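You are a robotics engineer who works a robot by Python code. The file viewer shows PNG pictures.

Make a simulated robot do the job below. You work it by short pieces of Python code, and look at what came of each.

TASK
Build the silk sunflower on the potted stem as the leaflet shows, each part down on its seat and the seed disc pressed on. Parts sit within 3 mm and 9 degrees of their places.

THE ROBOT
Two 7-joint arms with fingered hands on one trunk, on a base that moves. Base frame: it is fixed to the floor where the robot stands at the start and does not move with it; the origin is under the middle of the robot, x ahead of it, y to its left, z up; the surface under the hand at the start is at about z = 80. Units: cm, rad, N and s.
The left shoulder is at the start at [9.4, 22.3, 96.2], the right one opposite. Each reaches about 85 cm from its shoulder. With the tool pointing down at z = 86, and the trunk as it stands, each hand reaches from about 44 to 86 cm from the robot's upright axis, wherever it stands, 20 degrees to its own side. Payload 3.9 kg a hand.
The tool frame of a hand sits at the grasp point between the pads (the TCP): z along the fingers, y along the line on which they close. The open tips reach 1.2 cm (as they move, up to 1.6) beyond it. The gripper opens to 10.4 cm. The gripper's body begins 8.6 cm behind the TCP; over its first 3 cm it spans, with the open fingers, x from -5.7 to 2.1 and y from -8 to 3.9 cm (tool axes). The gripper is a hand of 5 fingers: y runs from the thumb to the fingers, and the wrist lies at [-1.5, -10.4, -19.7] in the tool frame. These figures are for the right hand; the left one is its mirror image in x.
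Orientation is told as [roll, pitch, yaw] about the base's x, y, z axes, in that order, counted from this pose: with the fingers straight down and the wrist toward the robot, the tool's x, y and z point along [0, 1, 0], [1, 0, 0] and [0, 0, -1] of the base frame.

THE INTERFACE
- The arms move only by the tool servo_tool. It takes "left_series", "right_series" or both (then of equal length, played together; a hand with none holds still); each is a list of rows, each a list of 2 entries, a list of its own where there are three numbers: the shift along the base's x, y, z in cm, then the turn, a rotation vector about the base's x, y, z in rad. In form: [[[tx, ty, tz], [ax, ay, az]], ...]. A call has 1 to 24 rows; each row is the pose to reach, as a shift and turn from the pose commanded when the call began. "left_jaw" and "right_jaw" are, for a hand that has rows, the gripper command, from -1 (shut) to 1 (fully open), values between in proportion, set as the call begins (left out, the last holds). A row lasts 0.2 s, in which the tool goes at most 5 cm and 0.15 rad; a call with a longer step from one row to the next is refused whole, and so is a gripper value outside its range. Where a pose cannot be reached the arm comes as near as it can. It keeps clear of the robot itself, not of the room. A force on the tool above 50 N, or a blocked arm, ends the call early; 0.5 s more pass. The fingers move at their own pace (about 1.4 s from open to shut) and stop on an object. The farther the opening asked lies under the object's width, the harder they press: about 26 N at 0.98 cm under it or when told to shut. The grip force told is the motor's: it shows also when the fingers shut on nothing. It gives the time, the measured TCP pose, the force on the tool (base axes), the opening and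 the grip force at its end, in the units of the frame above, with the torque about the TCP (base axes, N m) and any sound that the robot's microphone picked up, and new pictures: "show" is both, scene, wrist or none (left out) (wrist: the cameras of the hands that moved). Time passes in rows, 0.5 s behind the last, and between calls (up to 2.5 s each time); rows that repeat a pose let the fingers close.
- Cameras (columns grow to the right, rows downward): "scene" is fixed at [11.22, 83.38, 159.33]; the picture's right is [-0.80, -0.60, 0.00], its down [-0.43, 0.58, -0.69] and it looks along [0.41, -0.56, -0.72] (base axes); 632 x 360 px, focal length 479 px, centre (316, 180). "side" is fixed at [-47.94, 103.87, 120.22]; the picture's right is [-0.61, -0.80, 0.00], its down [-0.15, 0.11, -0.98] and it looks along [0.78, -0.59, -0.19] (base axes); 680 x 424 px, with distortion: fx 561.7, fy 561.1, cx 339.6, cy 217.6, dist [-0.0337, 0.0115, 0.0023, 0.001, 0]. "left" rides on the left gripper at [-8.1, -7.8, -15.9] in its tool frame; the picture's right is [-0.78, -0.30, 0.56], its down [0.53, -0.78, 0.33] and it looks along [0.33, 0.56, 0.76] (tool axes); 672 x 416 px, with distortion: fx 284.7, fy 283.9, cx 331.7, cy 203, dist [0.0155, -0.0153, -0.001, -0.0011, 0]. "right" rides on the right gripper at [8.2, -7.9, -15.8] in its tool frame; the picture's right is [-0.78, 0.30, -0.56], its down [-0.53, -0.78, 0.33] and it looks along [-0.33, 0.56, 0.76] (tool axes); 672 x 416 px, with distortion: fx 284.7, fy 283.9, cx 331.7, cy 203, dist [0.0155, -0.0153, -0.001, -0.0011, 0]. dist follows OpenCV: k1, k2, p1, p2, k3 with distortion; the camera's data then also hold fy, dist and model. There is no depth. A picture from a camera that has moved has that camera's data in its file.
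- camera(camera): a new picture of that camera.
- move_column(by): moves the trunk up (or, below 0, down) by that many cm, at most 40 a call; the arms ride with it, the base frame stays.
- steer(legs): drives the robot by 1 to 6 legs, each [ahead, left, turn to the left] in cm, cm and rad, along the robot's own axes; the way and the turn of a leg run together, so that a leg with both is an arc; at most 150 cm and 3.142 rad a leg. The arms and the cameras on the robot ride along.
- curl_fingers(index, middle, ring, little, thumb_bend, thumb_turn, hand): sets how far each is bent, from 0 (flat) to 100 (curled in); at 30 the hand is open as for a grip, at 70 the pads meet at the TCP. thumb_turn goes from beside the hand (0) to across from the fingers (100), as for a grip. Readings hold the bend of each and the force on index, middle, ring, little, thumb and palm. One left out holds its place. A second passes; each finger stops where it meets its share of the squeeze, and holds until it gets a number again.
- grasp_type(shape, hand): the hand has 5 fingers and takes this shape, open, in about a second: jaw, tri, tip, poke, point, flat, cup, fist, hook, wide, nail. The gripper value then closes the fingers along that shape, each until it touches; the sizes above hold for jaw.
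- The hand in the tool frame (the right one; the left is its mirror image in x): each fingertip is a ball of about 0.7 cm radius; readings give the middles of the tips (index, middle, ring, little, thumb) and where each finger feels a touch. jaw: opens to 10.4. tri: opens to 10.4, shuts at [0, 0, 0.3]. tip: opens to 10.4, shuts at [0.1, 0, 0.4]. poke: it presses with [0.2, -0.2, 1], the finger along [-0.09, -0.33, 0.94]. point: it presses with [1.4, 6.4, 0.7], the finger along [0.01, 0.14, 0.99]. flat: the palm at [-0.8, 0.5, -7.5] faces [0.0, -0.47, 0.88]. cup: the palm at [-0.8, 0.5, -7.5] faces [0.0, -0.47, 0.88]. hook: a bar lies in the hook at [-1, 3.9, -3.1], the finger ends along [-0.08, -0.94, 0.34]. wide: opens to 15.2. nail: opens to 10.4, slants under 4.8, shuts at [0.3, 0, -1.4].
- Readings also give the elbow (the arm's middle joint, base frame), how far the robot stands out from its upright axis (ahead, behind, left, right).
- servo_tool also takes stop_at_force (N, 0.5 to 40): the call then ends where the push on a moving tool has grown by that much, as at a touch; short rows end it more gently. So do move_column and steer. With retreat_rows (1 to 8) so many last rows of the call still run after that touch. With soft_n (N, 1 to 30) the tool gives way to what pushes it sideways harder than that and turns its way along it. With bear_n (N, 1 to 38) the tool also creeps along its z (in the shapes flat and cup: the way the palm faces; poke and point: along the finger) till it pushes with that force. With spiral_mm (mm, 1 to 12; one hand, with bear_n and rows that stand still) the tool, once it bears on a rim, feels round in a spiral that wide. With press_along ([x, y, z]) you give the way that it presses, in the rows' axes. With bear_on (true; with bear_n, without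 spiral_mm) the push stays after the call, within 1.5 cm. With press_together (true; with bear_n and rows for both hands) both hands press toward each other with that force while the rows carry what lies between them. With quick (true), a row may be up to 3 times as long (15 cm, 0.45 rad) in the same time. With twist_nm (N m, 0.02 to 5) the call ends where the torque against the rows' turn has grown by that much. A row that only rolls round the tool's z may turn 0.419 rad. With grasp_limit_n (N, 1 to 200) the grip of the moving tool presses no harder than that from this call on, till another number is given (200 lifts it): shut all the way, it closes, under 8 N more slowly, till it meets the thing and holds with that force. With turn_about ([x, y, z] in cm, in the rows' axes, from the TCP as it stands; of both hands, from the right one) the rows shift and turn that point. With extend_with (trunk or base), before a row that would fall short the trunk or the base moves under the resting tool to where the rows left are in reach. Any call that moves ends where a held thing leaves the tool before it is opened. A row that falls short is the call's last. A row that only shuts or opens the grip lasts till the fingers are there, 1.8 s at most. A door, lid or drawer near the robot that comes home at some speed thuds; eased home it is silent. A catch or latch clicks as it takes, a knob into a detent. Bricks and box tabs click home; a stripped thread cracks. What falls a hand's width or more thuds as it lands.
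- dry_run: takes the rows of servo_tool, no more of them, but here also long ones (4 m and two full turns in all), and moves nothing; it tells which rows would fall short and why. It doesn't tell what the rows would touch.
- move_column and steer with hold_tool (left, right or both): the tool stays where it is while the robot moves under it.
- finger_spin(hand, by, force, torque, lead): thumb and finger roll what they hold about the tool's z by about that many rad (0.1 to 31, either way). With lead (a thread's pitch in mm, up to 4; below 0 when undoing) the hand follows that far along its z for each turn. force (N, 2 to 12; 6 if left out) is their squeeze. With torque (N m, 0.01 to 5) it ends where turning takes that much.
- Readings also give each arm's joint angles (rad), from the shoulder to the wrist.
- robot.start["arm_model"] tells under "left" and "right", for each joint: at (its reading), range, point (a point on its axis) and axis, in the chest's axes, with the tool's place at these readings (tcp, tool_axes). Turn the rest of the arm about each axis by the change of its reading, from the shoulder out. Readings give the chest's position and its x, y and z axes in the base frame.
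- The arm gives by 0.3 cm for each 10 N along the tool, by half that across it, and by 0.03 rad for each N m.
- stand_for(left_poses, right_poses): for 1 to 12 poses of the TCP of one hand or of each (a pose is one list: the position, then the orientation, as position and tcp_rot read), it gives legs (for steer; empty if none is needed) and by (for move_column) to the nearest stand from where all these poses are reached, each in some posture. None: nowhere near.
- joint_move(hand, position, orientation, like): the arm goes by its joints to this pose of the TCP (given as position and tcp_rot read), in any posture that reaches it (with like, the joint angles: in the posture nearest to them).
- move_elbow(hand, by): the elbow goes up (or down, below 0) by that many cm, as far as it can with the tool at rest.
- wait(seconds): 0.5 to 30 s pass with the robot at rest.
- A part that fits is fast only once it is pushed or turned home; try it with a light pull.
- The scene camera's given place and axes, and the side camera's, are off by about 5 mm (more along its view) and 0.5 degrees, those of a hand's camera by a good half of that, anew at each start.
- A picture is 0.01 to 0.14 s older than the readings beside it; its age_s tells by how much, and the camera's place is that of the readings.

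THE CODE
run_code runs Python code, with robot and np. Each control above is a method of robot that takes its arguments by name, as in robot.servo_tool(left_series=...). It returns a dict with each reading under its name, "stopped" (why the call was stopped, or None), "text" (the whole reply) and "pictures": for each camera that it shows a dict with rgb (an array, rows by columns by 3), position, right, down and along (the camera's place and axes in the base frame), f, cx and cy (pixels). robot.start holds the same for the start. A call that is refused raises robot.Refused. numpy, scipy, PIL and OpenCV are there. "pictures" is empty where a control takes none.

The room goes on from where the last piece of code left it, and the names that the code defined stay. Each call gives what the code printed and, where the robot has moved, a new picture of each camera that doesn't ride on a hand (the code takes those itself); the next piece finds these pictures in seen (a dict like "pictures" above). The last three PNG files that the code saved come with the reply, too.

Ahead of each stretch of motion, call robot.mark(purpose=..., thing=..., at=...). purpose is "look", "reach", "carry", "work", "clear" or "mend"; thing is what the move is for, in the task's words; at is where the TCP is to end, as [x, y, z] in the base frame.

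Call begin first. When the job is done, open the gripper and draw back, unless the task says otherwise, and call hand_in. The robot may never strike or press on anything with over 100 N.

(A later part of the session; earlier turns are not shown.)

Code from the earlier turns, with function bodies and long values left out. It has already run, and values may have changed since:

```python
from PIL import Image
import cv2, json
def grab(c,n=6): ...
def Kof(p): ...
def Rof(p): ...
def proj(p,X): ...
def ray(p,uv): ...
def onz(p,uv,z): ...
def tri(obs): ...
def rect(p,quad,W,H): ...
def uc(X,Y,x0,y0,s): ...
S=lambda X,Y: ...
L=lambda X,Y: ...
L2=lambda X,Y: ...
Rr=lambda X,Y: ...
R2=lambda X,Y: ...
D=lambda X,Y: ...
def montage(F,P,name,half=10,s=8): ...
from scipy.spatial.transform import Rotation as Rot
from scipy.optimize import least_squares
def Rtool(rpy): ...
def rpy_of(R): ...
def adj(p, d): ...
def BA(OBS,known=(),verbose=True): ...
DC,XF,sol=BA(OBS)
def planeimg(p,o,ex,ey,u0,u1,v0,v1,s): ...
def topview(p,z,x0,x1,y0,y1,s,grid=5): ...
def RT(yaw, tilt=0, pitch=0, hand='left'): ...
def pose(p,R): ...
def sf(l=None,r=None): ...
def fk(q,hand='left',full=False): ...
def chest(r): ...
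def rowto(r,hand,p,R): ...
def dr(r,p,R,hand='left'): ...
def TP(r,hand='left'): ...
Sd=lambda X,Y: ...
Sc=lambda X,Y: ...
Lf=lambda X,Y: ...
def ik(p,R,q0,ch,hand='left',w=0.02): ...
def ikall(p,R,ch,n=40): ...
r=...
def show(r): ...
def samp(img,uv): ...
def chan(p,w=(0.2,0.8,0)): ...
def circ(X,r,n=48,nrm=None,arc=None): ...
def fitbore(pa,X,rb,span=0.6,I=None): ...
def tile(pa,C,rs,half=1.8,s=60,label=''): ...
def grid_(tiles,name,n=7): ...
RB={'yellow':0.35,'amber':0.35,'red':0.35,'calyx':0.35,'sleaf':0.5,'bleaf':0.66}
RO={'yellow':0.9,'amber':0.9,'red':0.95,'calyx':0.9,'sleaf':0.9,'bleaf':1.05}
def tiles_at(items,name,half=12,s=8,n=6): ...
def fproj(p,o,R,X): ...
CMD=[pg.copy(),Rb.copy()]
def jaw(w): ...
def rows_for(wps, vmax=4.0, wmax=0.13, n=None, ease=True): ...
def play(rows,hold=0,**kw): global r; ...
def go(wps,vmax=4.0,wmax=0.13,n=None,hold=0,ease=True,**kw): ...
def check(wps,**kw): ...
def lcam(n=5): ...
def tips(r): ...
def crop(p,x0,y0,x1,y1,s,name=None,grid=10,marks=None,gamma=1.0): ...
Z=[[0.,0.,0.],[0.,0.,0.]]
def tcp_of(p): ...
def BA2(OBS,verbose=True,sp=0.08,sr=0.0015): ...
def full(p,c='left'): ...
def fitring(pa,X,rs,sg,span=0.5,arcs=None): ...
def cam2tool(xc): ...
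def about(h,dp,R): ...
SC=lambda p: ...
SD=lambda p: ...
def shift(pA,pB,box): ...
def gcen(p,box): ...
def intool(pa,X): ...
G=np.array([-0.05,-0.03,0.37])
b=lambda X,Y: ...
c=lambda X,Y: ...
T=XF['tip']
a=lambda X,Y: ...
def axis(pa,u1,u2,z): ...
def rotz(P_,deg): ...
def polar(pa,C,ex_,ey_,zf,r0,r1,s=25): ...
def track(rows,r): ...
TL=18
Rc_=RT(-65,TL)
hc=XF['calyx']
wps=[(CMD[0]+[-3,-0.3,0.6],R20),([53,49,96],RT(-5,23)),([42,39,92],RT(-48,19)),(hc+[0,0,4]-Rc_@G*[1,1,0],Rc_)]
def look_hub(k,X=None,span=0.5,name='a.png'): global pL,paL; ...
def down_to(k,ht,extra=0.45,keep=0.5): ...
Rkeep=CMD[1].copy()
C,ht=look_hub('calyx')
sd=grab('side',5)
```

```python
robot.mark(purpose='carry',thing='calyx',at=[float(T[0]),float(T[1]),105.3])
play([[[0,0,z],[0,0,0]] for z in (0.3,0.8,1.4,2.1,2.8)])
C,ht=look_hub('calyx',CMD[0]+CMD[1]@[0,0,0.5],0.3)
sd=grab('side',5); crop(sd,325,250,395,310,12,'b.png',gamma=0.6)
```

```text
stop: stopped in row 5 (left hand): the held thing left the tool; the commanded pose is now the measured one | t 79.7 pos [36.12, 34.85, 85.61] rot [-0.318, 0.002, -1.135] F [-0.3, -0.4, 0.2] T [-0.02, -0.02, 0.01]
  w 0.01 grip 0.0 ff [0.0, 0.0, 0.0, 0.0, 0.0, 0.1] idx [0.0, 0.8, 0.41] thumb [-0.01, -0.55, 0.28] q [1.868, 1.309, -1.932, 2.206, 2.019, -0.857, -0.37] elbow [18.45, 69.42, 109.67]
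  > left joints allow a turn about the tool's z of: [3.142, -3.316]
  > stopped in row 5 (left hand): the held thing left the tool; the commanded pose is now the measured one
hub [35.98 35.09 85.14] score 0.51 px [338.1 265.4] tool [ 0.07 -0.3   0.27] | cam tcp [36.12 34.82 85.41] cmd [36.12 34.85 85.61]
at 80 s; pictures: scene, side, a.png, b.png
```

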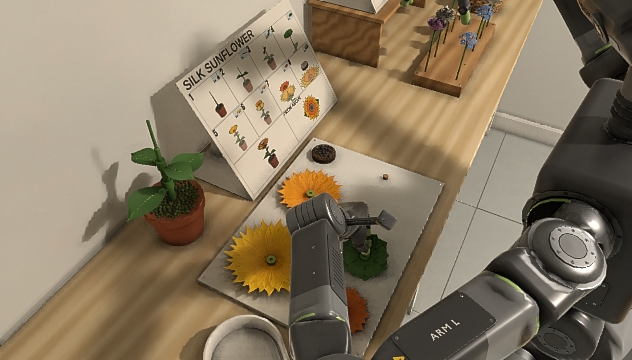

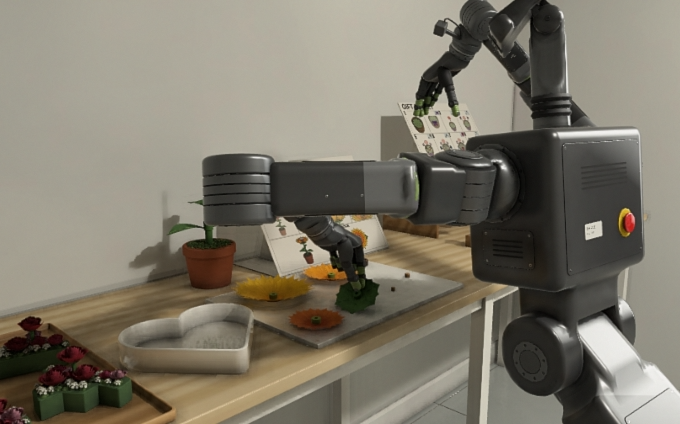

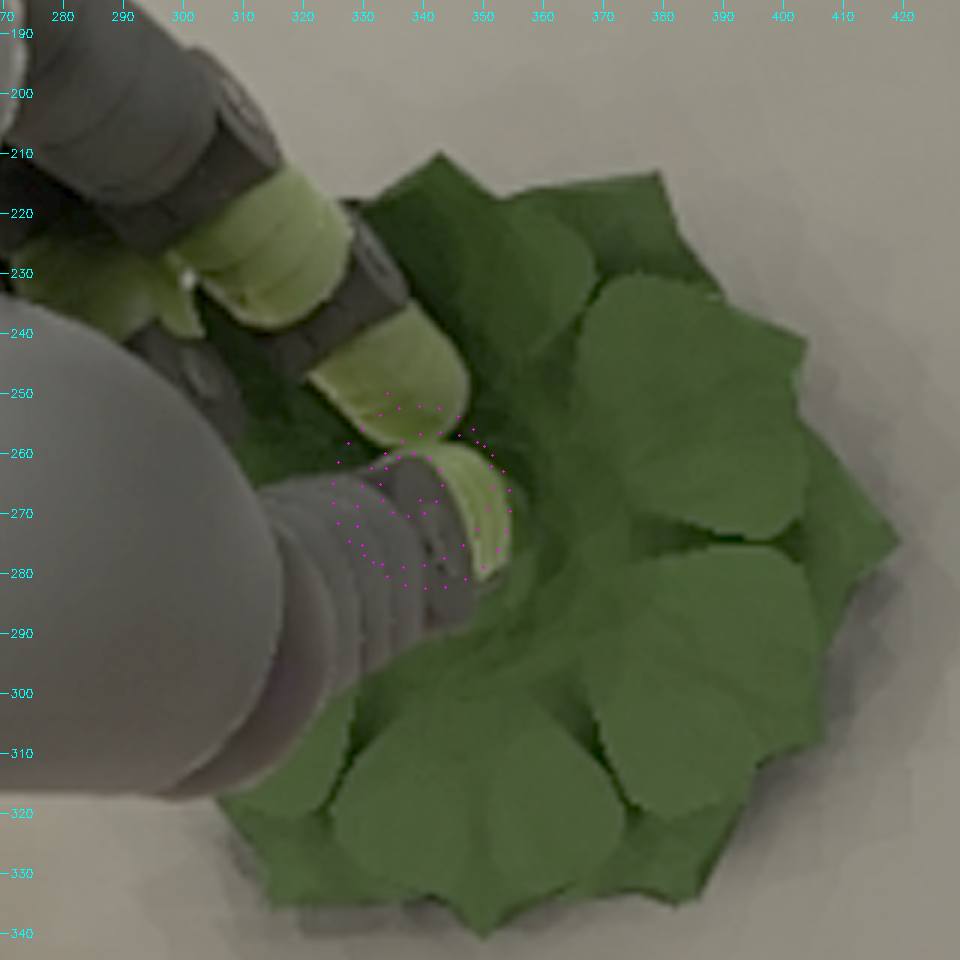

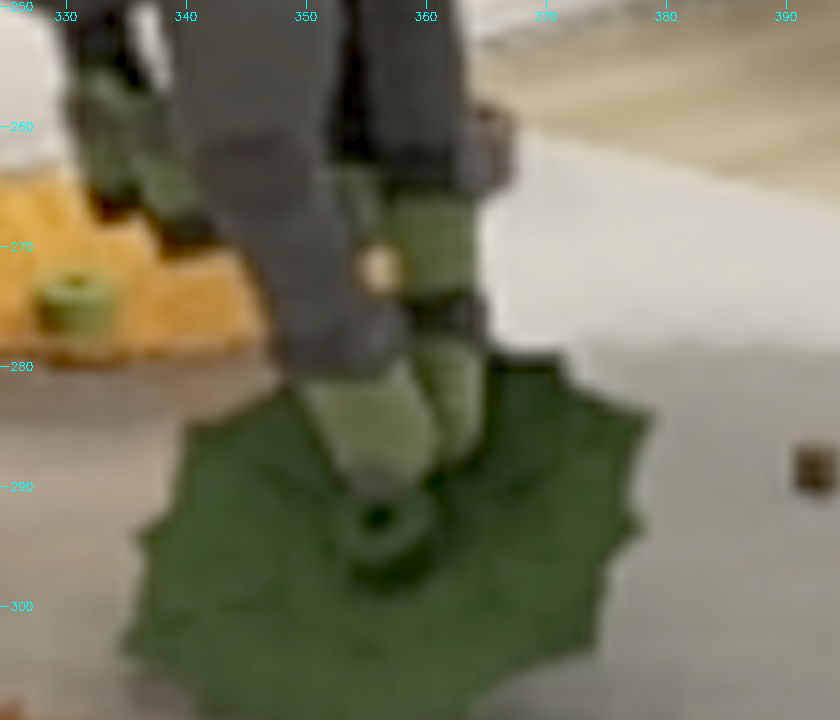

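```python
CMD[1]=Rkeep
sdA=grab('side',5); scA=grab('scene',5)
robot.mark(purpose='mend',thing='calyx',at=[36.1,34.8,90.0])
go([(CMD[0]+[0,0,4.4],RT(-65,10))],vmax=2.5)
r=robot.grasp_type(shape='nail',hand='left'); show(r); print(r['left_fingertips'],r['left_bend'])
pL,paL=lcam(); sd=grab('side',5); sc=grab('scene',5); pr=grab('right',5)
crop(paL,260,170,460,390,5,'a.png',gamma=0.55)
Image.fromarray(np.hstack([crop(sdA,325,265,395,320,10,gamma=0.6),crop(sd,325,265,395,320,10,gamma=0.6)])).save('b.png')
Image.fromarray(np.hstack([crop(sc,330,220,400,290,10,gamma=0.55),crop(pr,0,200,70,270,10,gamma=0.55)])).save('c.png')
```

```text
stop: None | t 81.2 pos [36.0, 34.66, 90.09] rot [-0.176, 0.003, -1.135] F [-0.1, 0.2, -0.5] T [0.01, 0.01, 0.01]
  w 0.01 grip 4.2 ff [0.0, 0.0, 0.0, 0.0, 0.0, 0.0] idx [-0.14, 0.64, 0.39] thumb [-0.01, -0.46, 0.28] q [1.976, 1.346, -1.85, 2.314, 1.92, -0.927, -0.222] elbow [17.1, 69.57, 110.72]
  > left joints allow a turn about the tool's z of: [3.316, -0.524]
stop: None | t 82.1 pos [35.99, 34.66, 90.07] rot [-0.176, 0.003, -1.135] F [0.1, 0.1, 0.4] T [0.0, 0.0, 0.02]
  w 9.53 grip 0.1 ff [0.0, 0.0, 0.0, 0.0, 0.1, 0.0] idx [-0.01, 4.99, 0.42] thumb [0.05, -5.67, 0.27] q [1.976, 1.346, -1.85, 2.314, 1.92, -0.927, -0.222] elbow [17.1, 69.57, 110.72]
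[[-0.01, 4.99, 0.42], [0.81, -0.36, -4.84], [2.53, -0.75, -5.79], [3.6, -0.94, -6.22], [0.05, -5.67, 0.27]] [35.0, 93.0, 97.0, 97.0, 33.0, 98.0]
at 82 s; pictures: scene, side, a.png, b.png, c.png
```

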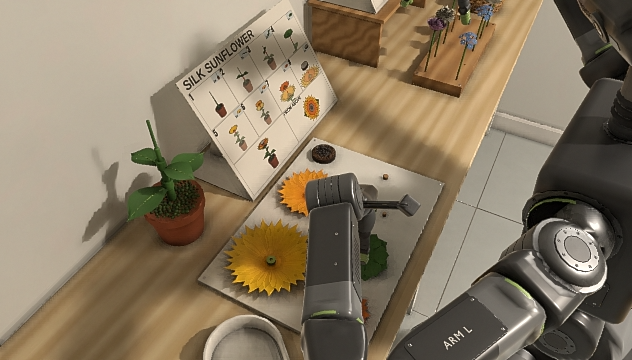

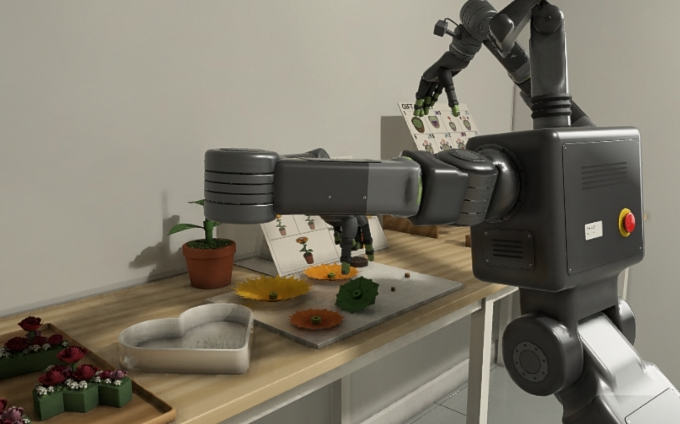

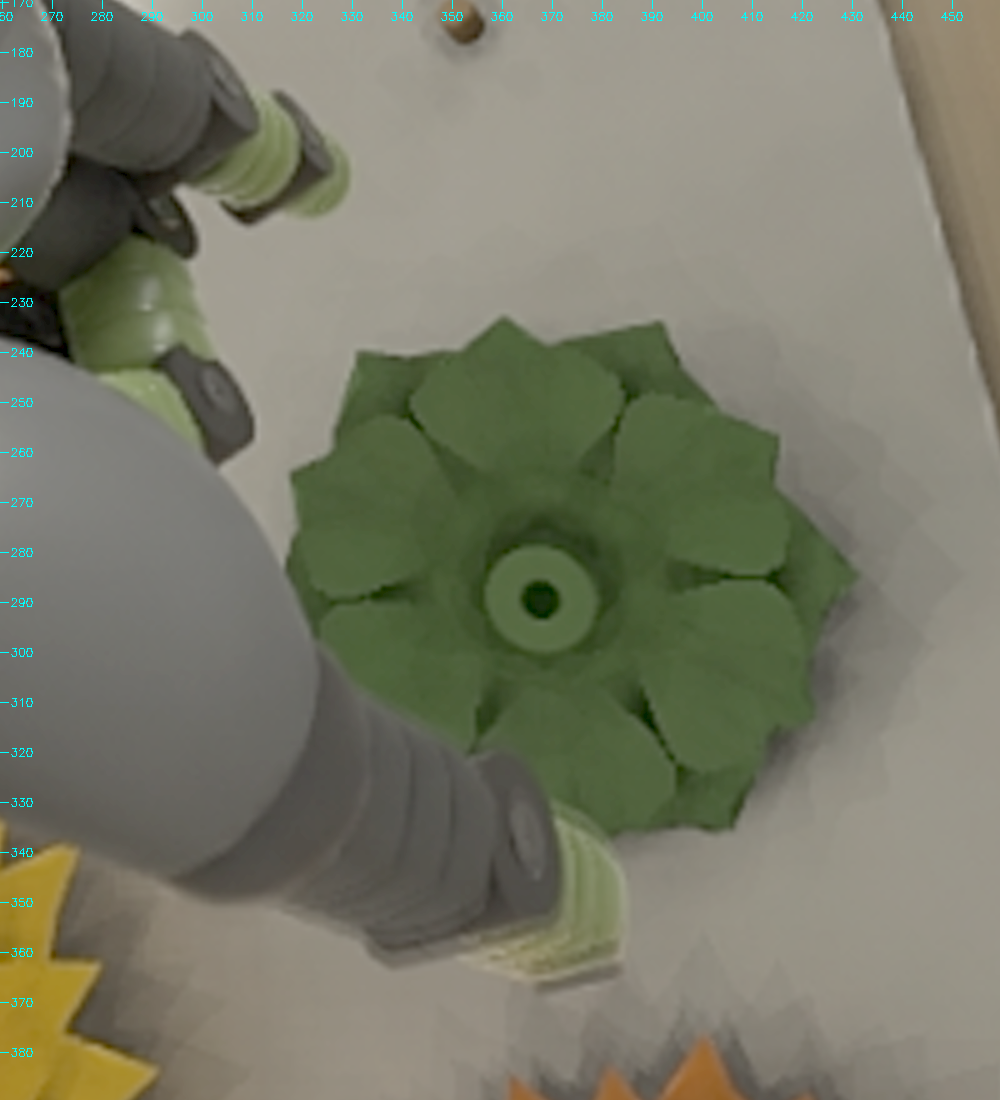

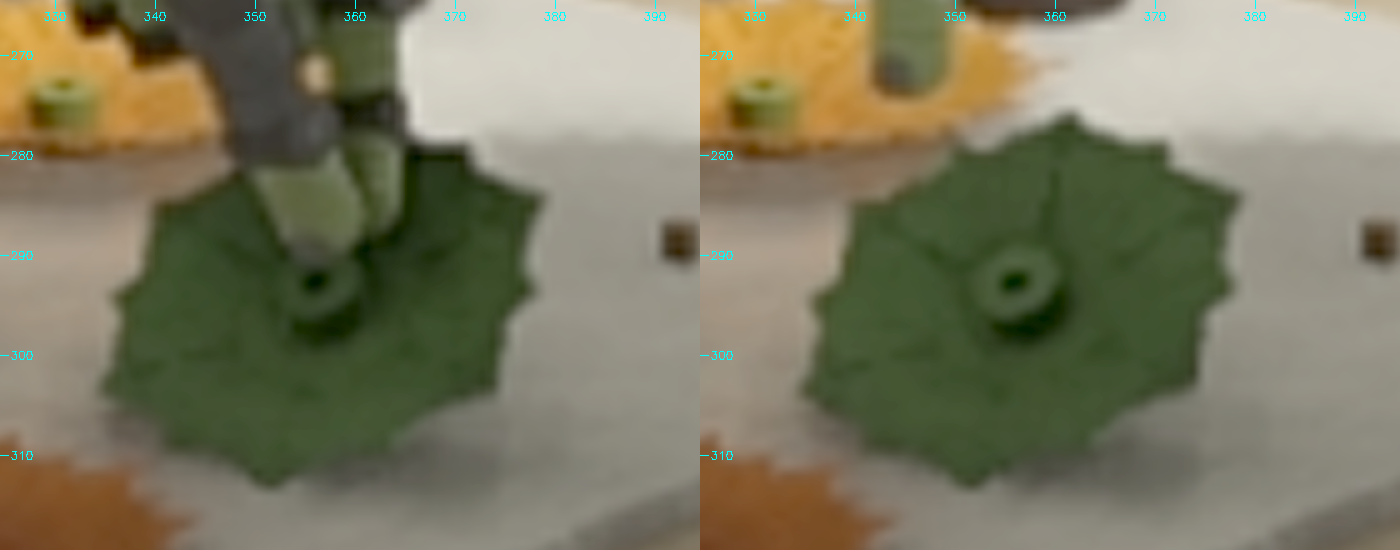

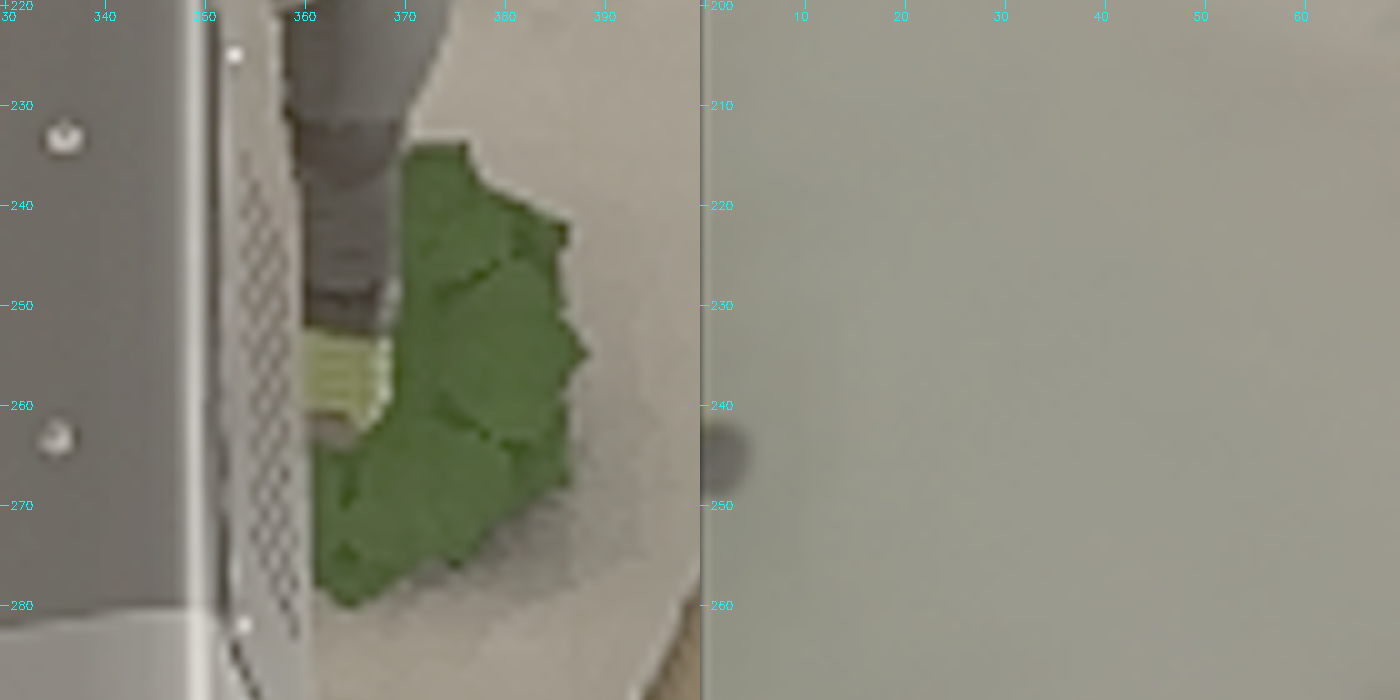

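```python
a=lambda X,Y:uc(X,Y,260,170,5); b=lambda X,Y:uc(X-700,Y,325,265,10); c=lambda X,Y:uc(X,Y,330,220,10)
obsC=[(paL,[a(*p) for p in [(662,322),(857,575),(733,828),(285,567),(358,352),(504,316),(779,436),(812,718),(615,833),(291,473)]],a(541,599)),
(SD(sd),[b(*p) for p in [(1071,113),(1170,144),(1243,197),(1236,290),(1197,388),(972,490),(858,447),(799,390),(811,298),(852,204),(958,146)]],b(1015,283)),
(SC(sc),[c(*p) for p in [(467,143),(569,223),(590,353),(571,487),(470,566),(352,609)]],None)]
Hc,res=tri([(o[0],o[2]) for o in obsC[:2]]); print(Hc,res)
def model(x):
    R=Rot.from_rotvec(x[3:6]).as_matrix(); t=np.radians(np.arange(6)*60)
    Pm=np.vstack([np.c_[x[6]*np.cos(t),x[6]*np.sin(t),np.full(6,x[7])],np.c_[x[8]*np.cos(t+np.pi/6),x[8]*np.sin(t+np.pi/6),np.full(6,x[9])]])
    return x[:3]+Pm@R.T,R
def fC(x):
    Pm,R=model(x); r_=[]
    for p_,pts,hc_ in obsC:
        uv=proj(p_,Pm)
        for q in pts: d=uv-q; r_.append(d[np.argmin((d**2).sum(1))])
        if hc_ is not None: r_.append(2*(proj(p_,x[:3])[0]-hc_))
    return np.concatenate(r_)
best=None
for yw in range(0,60,10):
    R=Rot.from_rotvec(np.radians(35)*np.array([-0.9,-0.43,0]))*Rot.from_euler('z',yw,degrees=True)
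    s=least_squares(fC,np.r_[Hc,R.as_rotvec(),4.75,-0.5,4.4,-0.3],loss='soft_l1')
    if best is None or s.cost<best.cost: best=s
Pm,Rm=model(best.x); print(best.x.round(2),np.sqrt(np.mean(best.fun**2))); nC=Rm[:,2]; HC=best.x[:3]
print('normal',nC.round(3),'tilt',np.degrees(np.arccos(nC[2])),'toward',np.degrees(np.arctan2(nC[1],nC[0])))
print(Pm.round(1)); print('bottom centre',HC-2.1*nC,'peg',XF['calyx'])
```

```text
[35.90080521 35.43809759 83.78893547] [array([ 0.1, -0.1]), array([-0., -0.])]
[35.88 35.45 83.83 -0.58 -0.15  0.05  4.9  -0.47  4.6  -0.39] 1.4212260690557765
normal [-0.156  0.546  0.823] tilt 34.570194114610025 toward 105.91116828940334
[[40.8 35.6 84.1]
 [38.4 38.9 81.4]
 [33.5 38.5 80.8]
 [31.1 34.8 82.8]
 [33.5 31.4 85.5]
 [38.4 31.9 86.1]
 [39.9 37.5 82.7]
 [35.9 39.1 81. ]
 [32.  36.8 81.7]
 [32.  33.  84.3]
 [35.9 31.4 86. ]
 [39.9 33.7 85.3]]
bottom centre [36.20949166 34.30013301 82.10124751] peg [36.07924204 34.67424118 82.99578888]
at 82 s; pictures: none, as the robot has not moved
```

```python
def align(n):
    ax=np.cross([0,0,1.],n); s_=np.linalg.norm(ax); return np.eye(3) if s_<1e-9 else Rot.from_rotvec(ax/s_*np.arcsin(s_)).as_matrix()
TN=8; Rg=align(nC)@RT(-74,TN)
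Gn=np.array([-0.25,0,-1.0])
pre=HC+3.5*nC-Rg@Gn
wps=[(pre,Rg)]; rows=check(wps,vmax=3,wmax=0.12)
print(dr(r,HC-0.5*nC-Rg@Gn,Rg))
for o in track(rows,r)[-1:]: print(*o)
robot.mark(purpose='mend',thing='calyx',at=[float(v) for v in HC-Rg@Gn])
play(rows,hold=1,left_jaw=jaw(2.9)); print(r['left_fingertips'],r['left_bend'])
pL,paL=lcam(); sd=grab('side',5)
crop(paL,250,170,450,370,5,'a.png',gamma=0.55,marks=np.vstack([proj(paL,tips(r)),proj(paL,Pm),proj(paL,HC)]))
crop(sd,300,230,400,320,10,'b.png',gamma=0.6,marks=proj(SD(sd),tips(r)))
```

```text
7 rows: every row is in reach
OK
[36. 37. 86.] [ 1.61  1.56 -1.95  2.11  2.84 -0.76 -1.69] 0.0 [ 10.  71. 108.]
stop: None | t 86.4 pos [35.56, 36.85, 85.85] rot [-0.144, -0.598, -1.286] F [0.7, 0.9, 0.0] T [0.06, 0.0, 0.01]
  w 2.88 grip 0.0 ff [0.0, 0.0, 0.1, 0.0, 0.1, 0.0] idx [-0.26, 1.92, -1.4] thumb [-0.23, -2.26, -1.6] q [1.635, 1.562, -1.965, 2.119, 2.824, -0.752, -1.667] elbow [10.23, 71.09, 107.78]
  > left joints allow a turn about the tool's z of: [2.618, -0.698]
[[-0.26, 1.92, -1.4], [0.75, -0.45, -4.86], [2.55, -0.71, -5.56], [3.57, -0.81, -6.11], [-0.23, -2.26, -1.6]] [71.0, 94.0, 96.0, 97.0, 50.0, 100.0]
at 86 s; pictures: scene, side, a.png, b.png
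```

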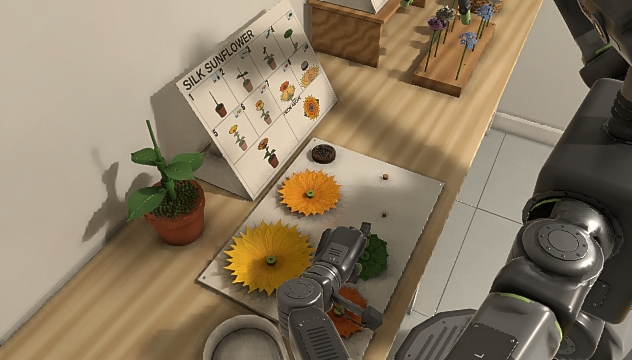

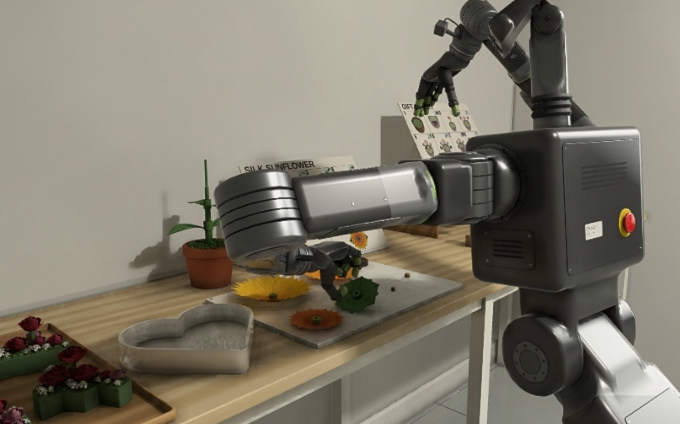

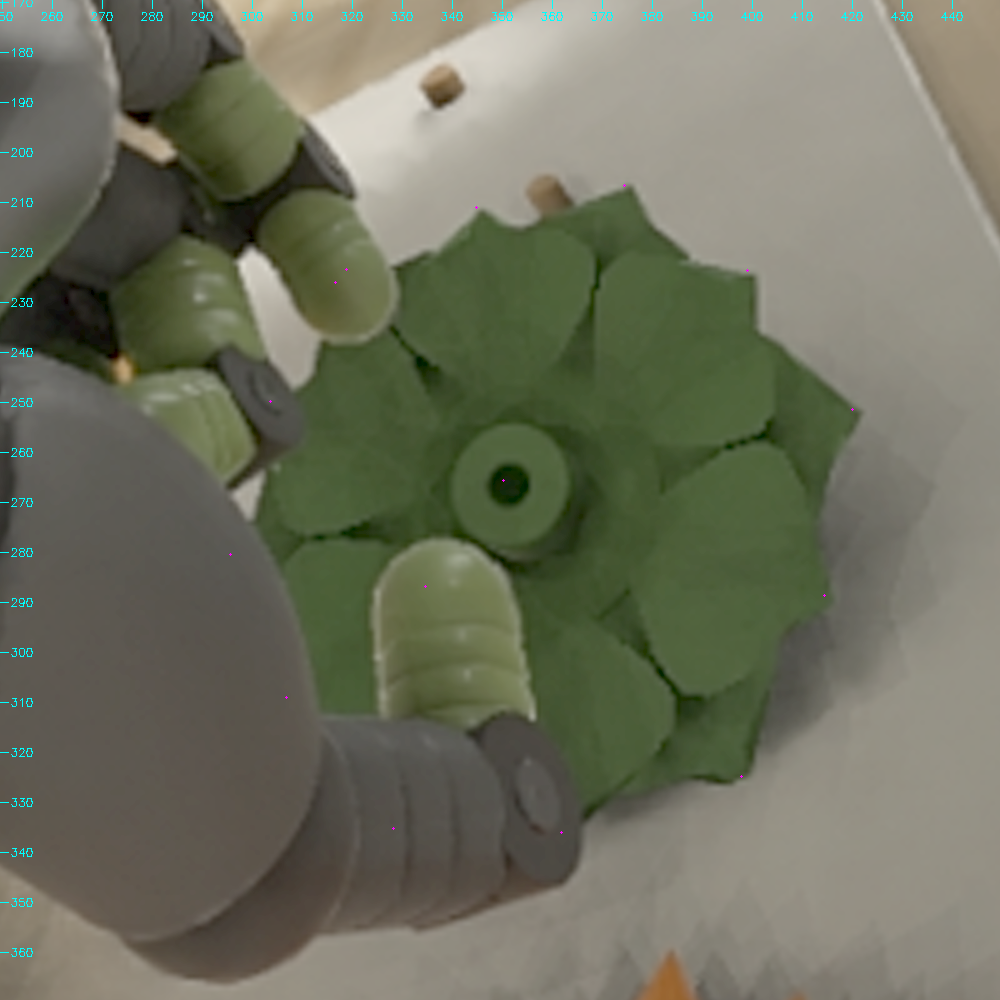

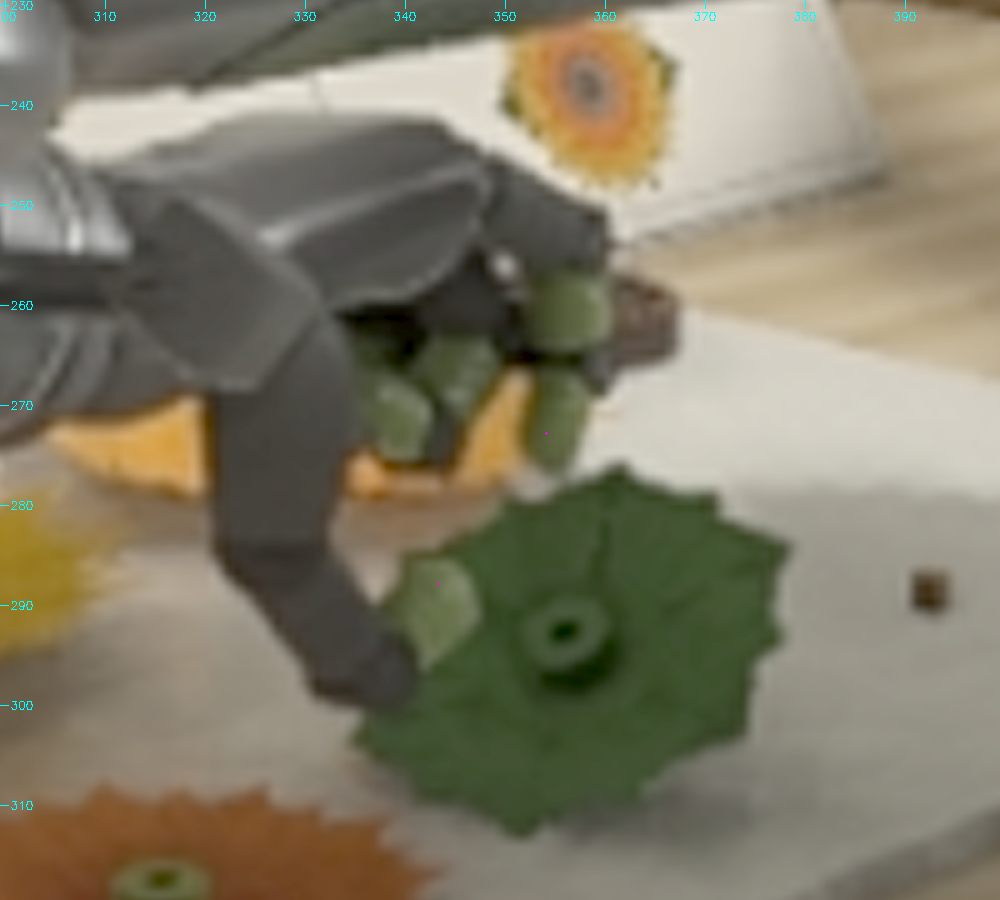

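```python
sc=grab('scene',5)
pt,Rt=tcp_of(pL)
a=lambda X,Y:uc(X,Y,250,170,5); b=lambda X,Y:uc(X,Y,300,230,10)
for nm,o in {'thumbIPcap':[(paL,a(533,792)),(SD(sd),b(372,682))],'thumbtip':[(paL,a(442,608)),(SD(sd),b(440,598))],'indextip':[(paL,a(348,290)),(SD(sd),b(553,440))],'indexDIPcap':[(paL,a(335,162)),(SD(sd),b(598,372))]}.items():
    X,res=tri(o); print(nm,(Rt.T@(X-pt)).round(2),res)
# views of the hand in the tool's y-z plane
ims=[]
for p_,x0 in [(SD(sd),-0.3),(paL,-0.3)]:
    im=planeimg(p_,pt+Rt@[x0,0,0],Rt[:,1],Rt[:,2],-8,6,-7,5,55); im=np.ascontiguousarray((255*(im/255.)**0.55).astype(np.uint8))
    for z in range(-7,5): im[int((z+7)*55),::6]=(0,0,255); cv2.putText(im,str(z),(2,int((z+7)*55)+12),cv2.FONT_HERSHEY_SIMPLEX,0.4,(0,0,255),1)
    for y in range(-8,6): im[::6,int((y+8)*55)]=(0,0,255); cv2.putText(im,str(y),(int((y+8)*55)+2,25),cv2.FONT_HERSHEY_SIMPLEX,0.4,(0,0,255),1)
    ims.append(im)
Image.fromarray(np.hstack(ims)).save('a.png')
print(Rt.T@(SD(sd)['position']-pt)/np.linalg.norm(SD(sd)['position']-pt))
```

```text
thumbIPcap [-0.77 -4.81 -2.05] [array([-1.6,  4. ]), array([ 1. , -0.3])]
thumbtip [-0.37 -2.42 -1.58] [array([ 0.2, -0.7]), array([-0.2,  0.1])]
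indextip [-0.32  2.01 -1.28] [array([-0.2, -0.6]), array([-0.1,  0.2])]
indexDIPcap [-1.11  3.29 -1.98] [array([-0.2, -0.3]), array([-0. ,  0.1])]
[-0.64293036 -0.47107347 -0.60392909]
at 86 s; pictures: a.png
```

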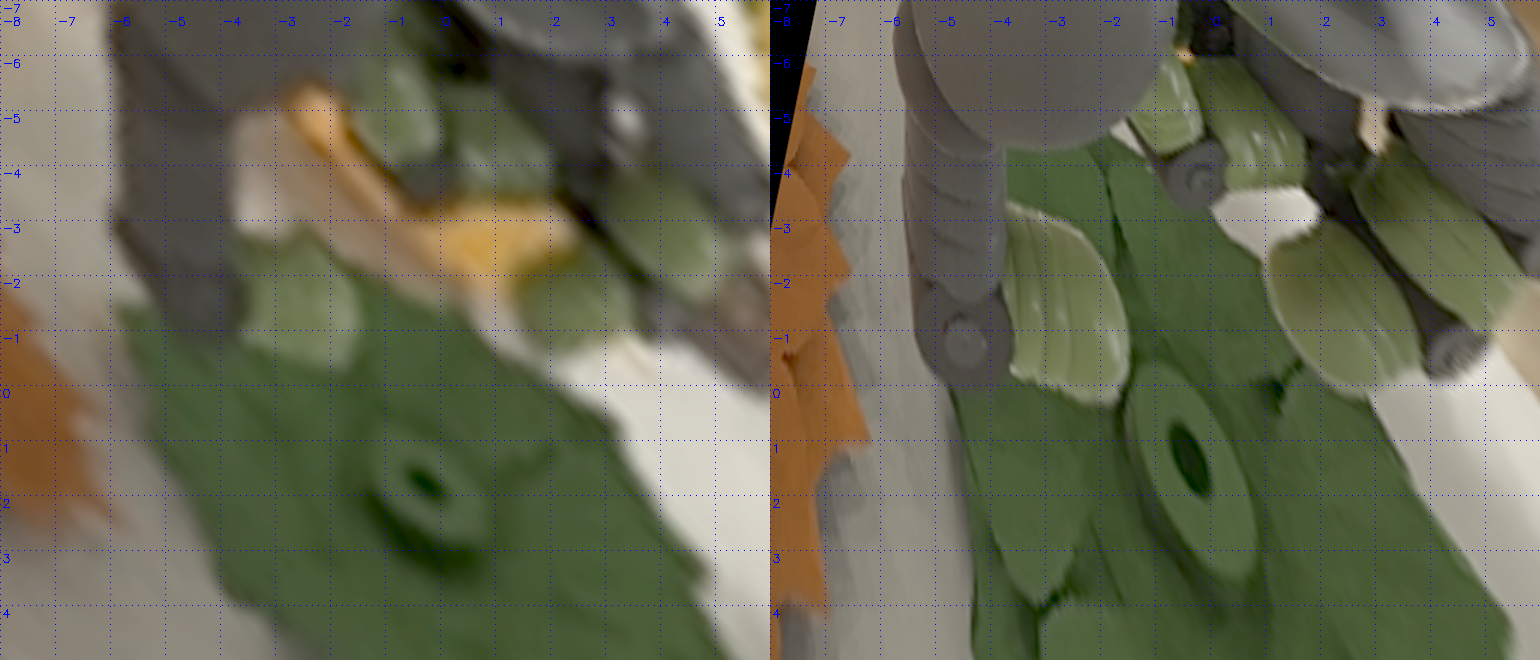

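```python
def onplane(p,uv,X,n):
    v=ray(p,uv); o=np.array(p['position']); return o+v*((X-o)@n)/(v@n)
Gn=np.array([-0.25,-0.15,-0.7])
Hc2=onplane(paL,(351.2,266.3),HC,nC); e=CMD[1]@(intool(paL,Hc2-0.9*nC)-Gn); lag=tcp_of(pL)[0]-CMD[0]
dn=e@nC; lat=e-dn*nC; print(lat.round(2),round(dn,2),lag.round(2))
lat=lat+0.4*(lag-(lag@nC)*nC)
ss=list(np.arange(-0.5,dn+0.5,-0.5))+[dn+0.35,dn+0.1,dn-0.1,dn-0.3]
Rkeep=CMD[1].copy()
play([[list(map(float,lat*min(1,(i+1)/2)+s_*nC)),[0,0,0]] for i,s_ in enumerate(ss)],stop_at_force=2.0); CMD[1]=Rkeep
pL,paL=lcam(); sd=grab('side',5)
crop(paL,250,170,450,370,5,'a.png',gamma=0.55,marks=np.vstack([proj(paL,tips(r)),proj(paL,Pm),proj(paL,HC),proj(paL,tcp_of(pL)[0]+CMD[1]@Gn+0.9*nC)]))
crop(sd,310,245,400,325,11,'b.png',gamma=0.6)
```

```text
[ 0.02 -0.16  0.11] -3.93 [ 0.03 -0.01 -0.2 ]
stop: stopped in row 9 (left hand): the force on the tool changed by as much as was asked; the commanded pose now lies on the row's line, as far along as the tool got | t 88.8 pos [36.18, 34.7, 82.95] rot [-0.144, -0.595, -1.289] F [-0.3, -0.1, 0.6] T [0.03, 0.0, -0.01]
  w 2.93 grip 0.1 ff [0.1, 0.0, 0.0, 0.0, 0.5, 0.0] idx [-0.22, 2.23, -1.38] thumb [-0.19, -2.18, -1.51] q [1.473, 1.47, -1.894, 2.101, 2.875, -0.656, -1.766] elbow [13.08, 70.52, 107.19]
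  > left_touch: [-, -, -, -, [0.14, -4.48, -1.13]]
  > left joints allow a turn about the tool's z of: [2.618, -0.524]
  > stopped in row 9 (left hand): the force on the tool changed by as much as was asked; the commanded pose now lies on the row's line, as far along as the tool got
at 89 s; pictures: scene, side, a.png, b.png
```

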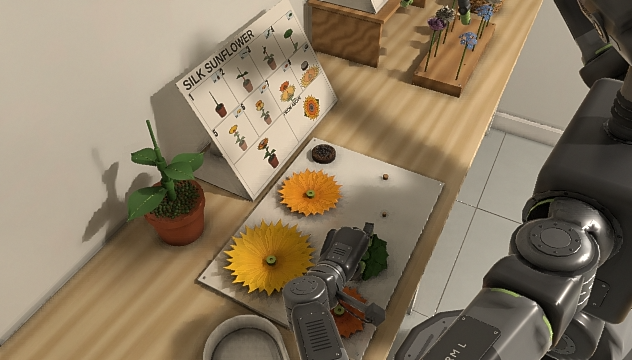

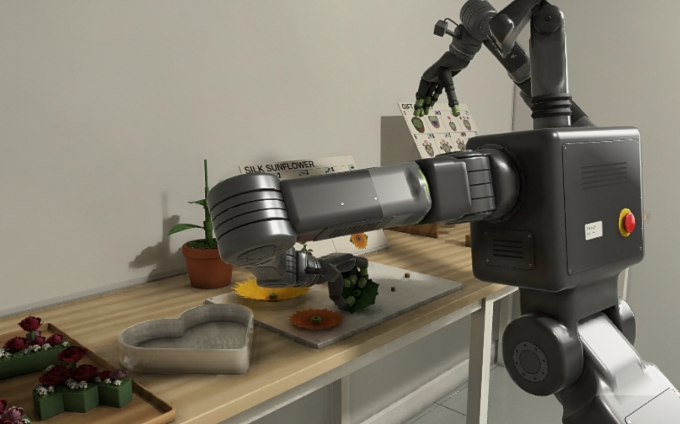

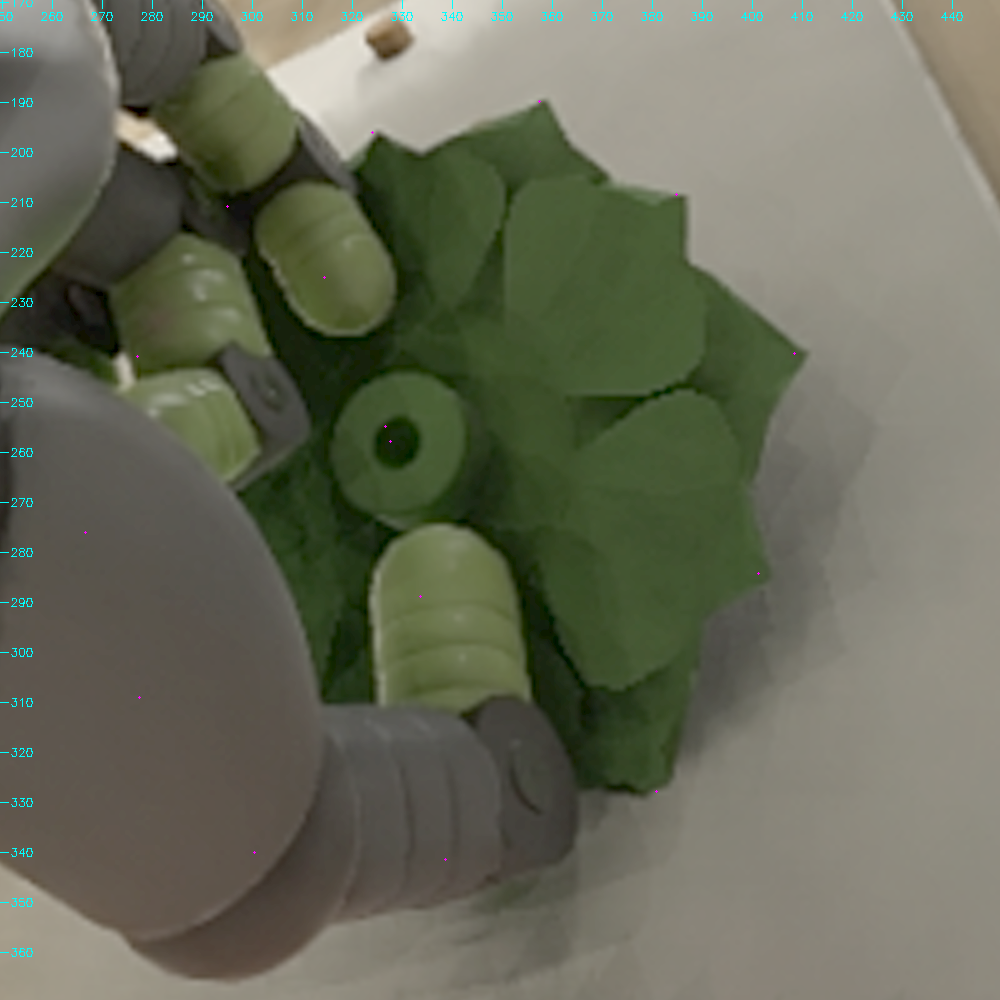

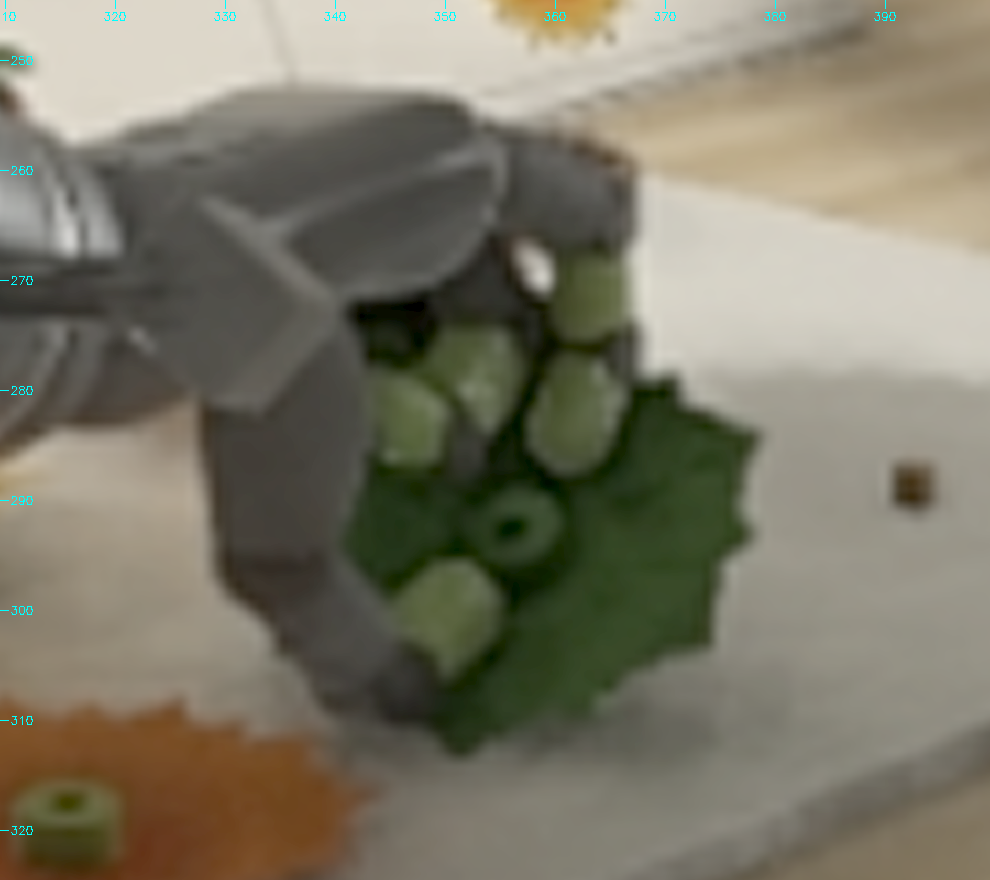

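```python
play([Z]*5,left_jaw=-1,grasp_limit_n=5,bear_n=3,press_along=[float(v) for v in -nC]); CMD[1]=Rkeep
print(r['left_fingertips'],r['left_bend'])
pL,paL=lcam(); sd=grab('side',5)
crop(paL,250,170,450,370,5,'a.png',gamma=0.55,marks=np.vstack([proj(paL,tips(r)),proj(paL,Pm),proj(paL,HC)]))
crop(sd,310,245,400,325,11,'b.png',gamma=0.6)
```

```text
stop: None | t 92.5 pos [36.34, 34.46, 82.76] rot [-0.144, -0.595, -1.287] F [0.1, -1.1, 3.7] T [0.0, 0.01, 0.0]
  w 1.56 grip 4.8 ff [5.5, 0.0, 0.0, 0.0, 1.7, 0.0] idx [-0.24, 1.63, -1.37] thumb [-0.22, -1.16, -1.62] q [1.445, 1.463, -1.871, 2.096, 2.878, -0.653, -1.773] elbow [13.47, 70.59, 106.42]
  > left_touch: [[-0.04, 1.17, -0.95], -, -, -, [0.13, -0.57, -0.8]]
  > left joints allow a turn about the tool's z of: [2.618, -0.524]
[[-0.24, 1.63, -1.37], [0.89, -0.32, -5.73], [2.49, -0.56, -6.45], [3.68, -0.59, -6.9], [-0.22, -1.16, -1.62]] [73.0, 100.0, 100.0, 100.0, 50.0, 100.0]
at 93 s; pictures: scene, side, a.png, b.png
```

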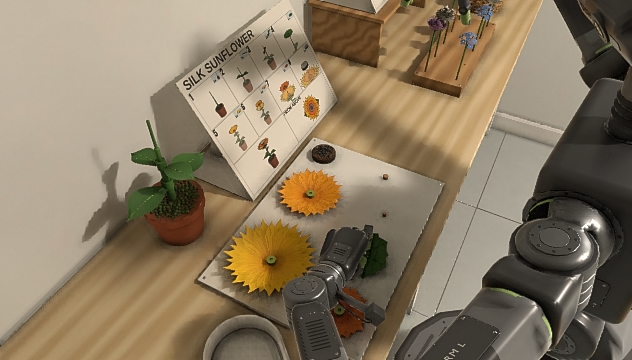

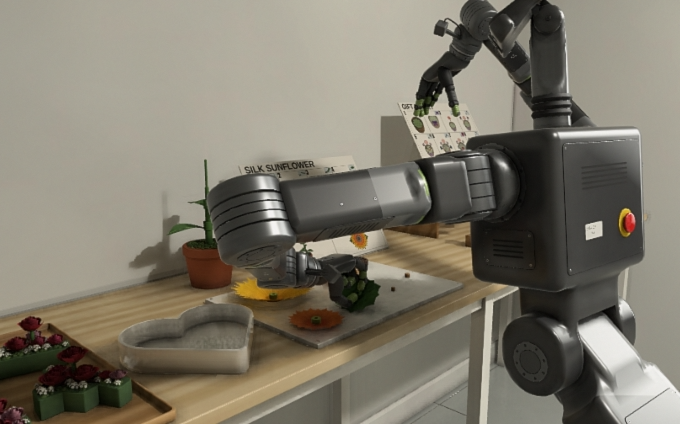

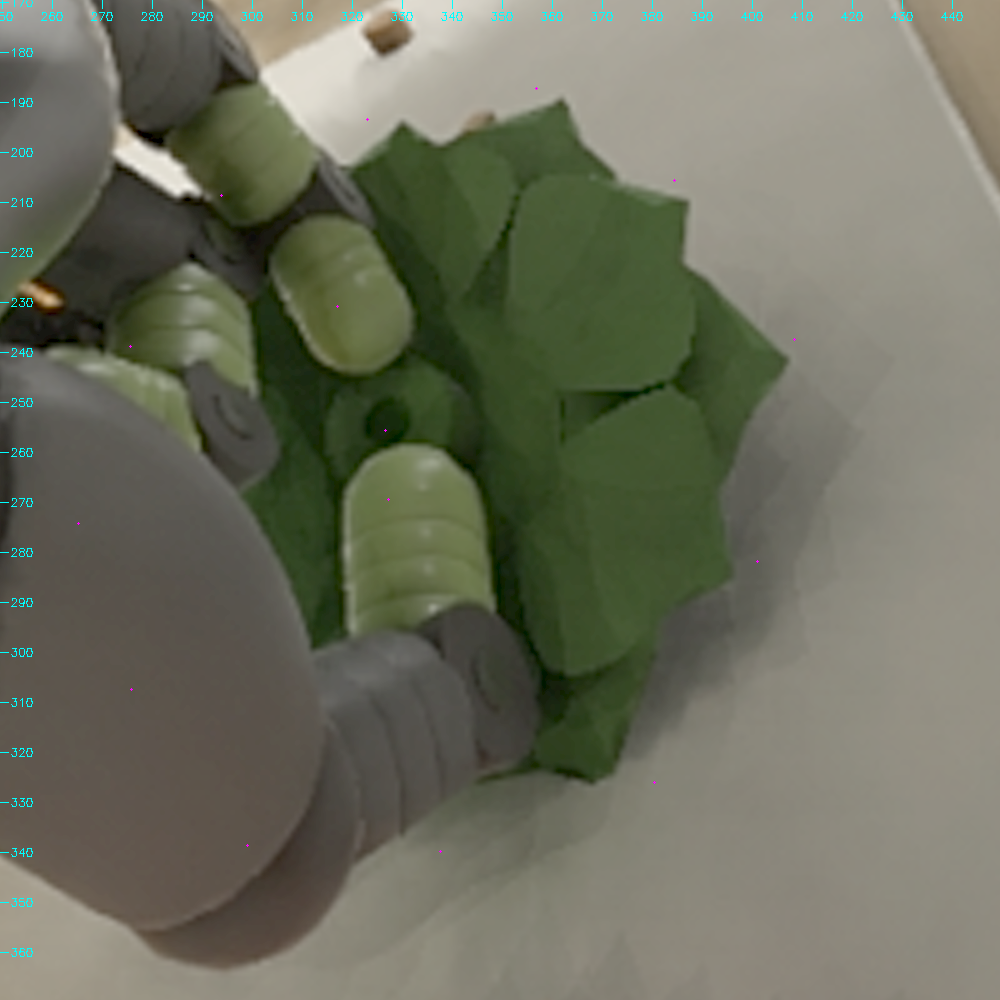

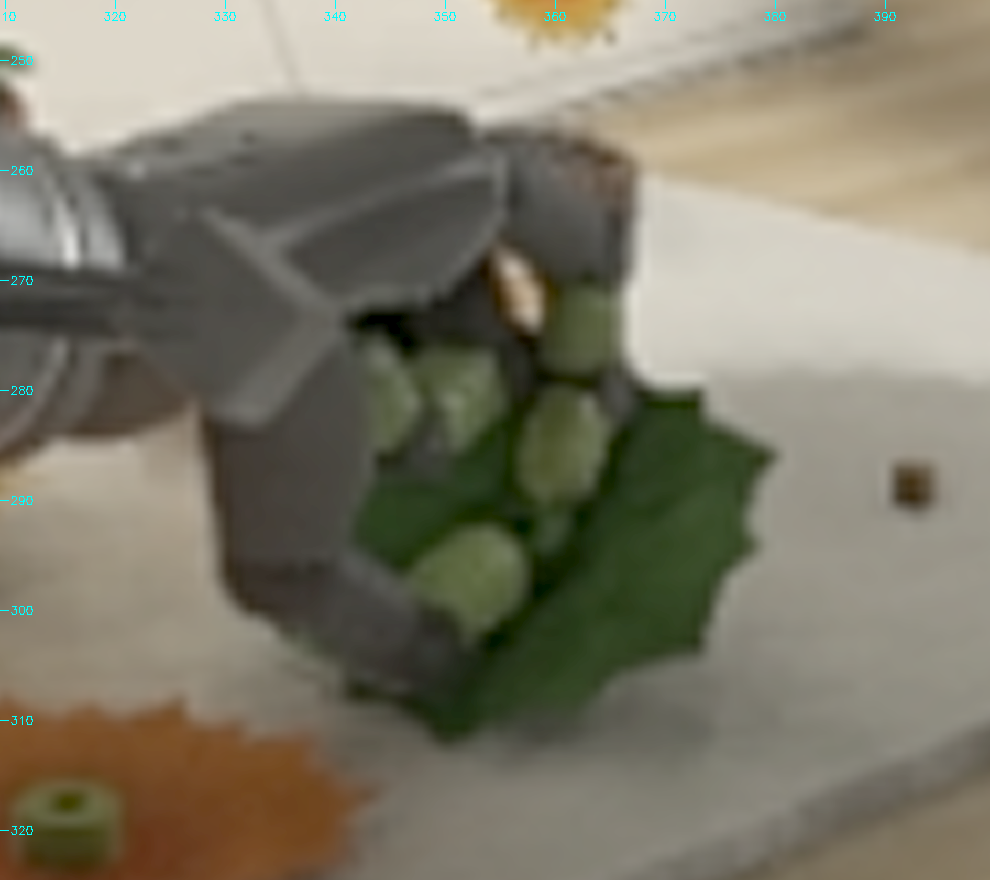

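```python
a=lambda X,Y:uc(X,Y,250,170,5); b=lambda X,Y:uc(X,Y,310,245,11)
shapeC=best.x[6:].copy(); xC=best.x[:6].copy()
def fitC(obs,x0):
    global obsC
    obsC=obs
    s=least_squares(lambda x:fC(np.r_[x,shapeC]),x0,loss='soft_l1'); Pm,Rm=model(np.r_[s.x,shapeC])
    print('rms',np.sqrt(np.mean(s.fun**2)).round(2)); return s.x,Pm,Rm
x1,Pm1,Rm1=fitC([(paL,[a(*p) for p in [(404,122),(563,99),(688,200),(789,362),(732,582),(608,783)]],a(387,420)),(SD(sd),[b(*p) for p in [(701,392),(778,455),(762,546),(707,648),(452,745)]],None)],xC)
print('hub top',x1[:3].round(2),'normal',Rm1[:,2].round(3),'tilt',np.degrees(np.arccos(Rm1[2,2])).round(1))
print('in tool',intool(paL,x1[:3]).round(2),(CMD[1].T@-Rm1[:,2]).round(3)); print(Pm1.round(1)); print('bottom',(x1[:3]-2.1*Rm1[:,2]).round(2))
```

```text
rms 0.42
hub top [36.08 35.04 83.67] normal [-0.125  0.498  0.858] tilt 30.9
in tool [-0.19  0.11 -1.16] [ 0.123 -0.065  0.99 ]
[[41.  34.8 84. ]
 [38.9 38.5 81.5]
 [34.  38.5 80.8]
 [31.3 34.8 82.6]
 [33.4 31.1 85. ]
 [38.3 31.1 85.7]
 [40.2 36.8 82.8]
 [36.5 38.8 81.1]
 [32.4 36.8 81.6]
 [32.  32.9 83.9]
 [35.8 30.9 85.6]
 [39.9 32.8 85. ]]
bottom [36.35 34.   81.87]
at 93 s; pictures: none, as the robot has not moved
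```

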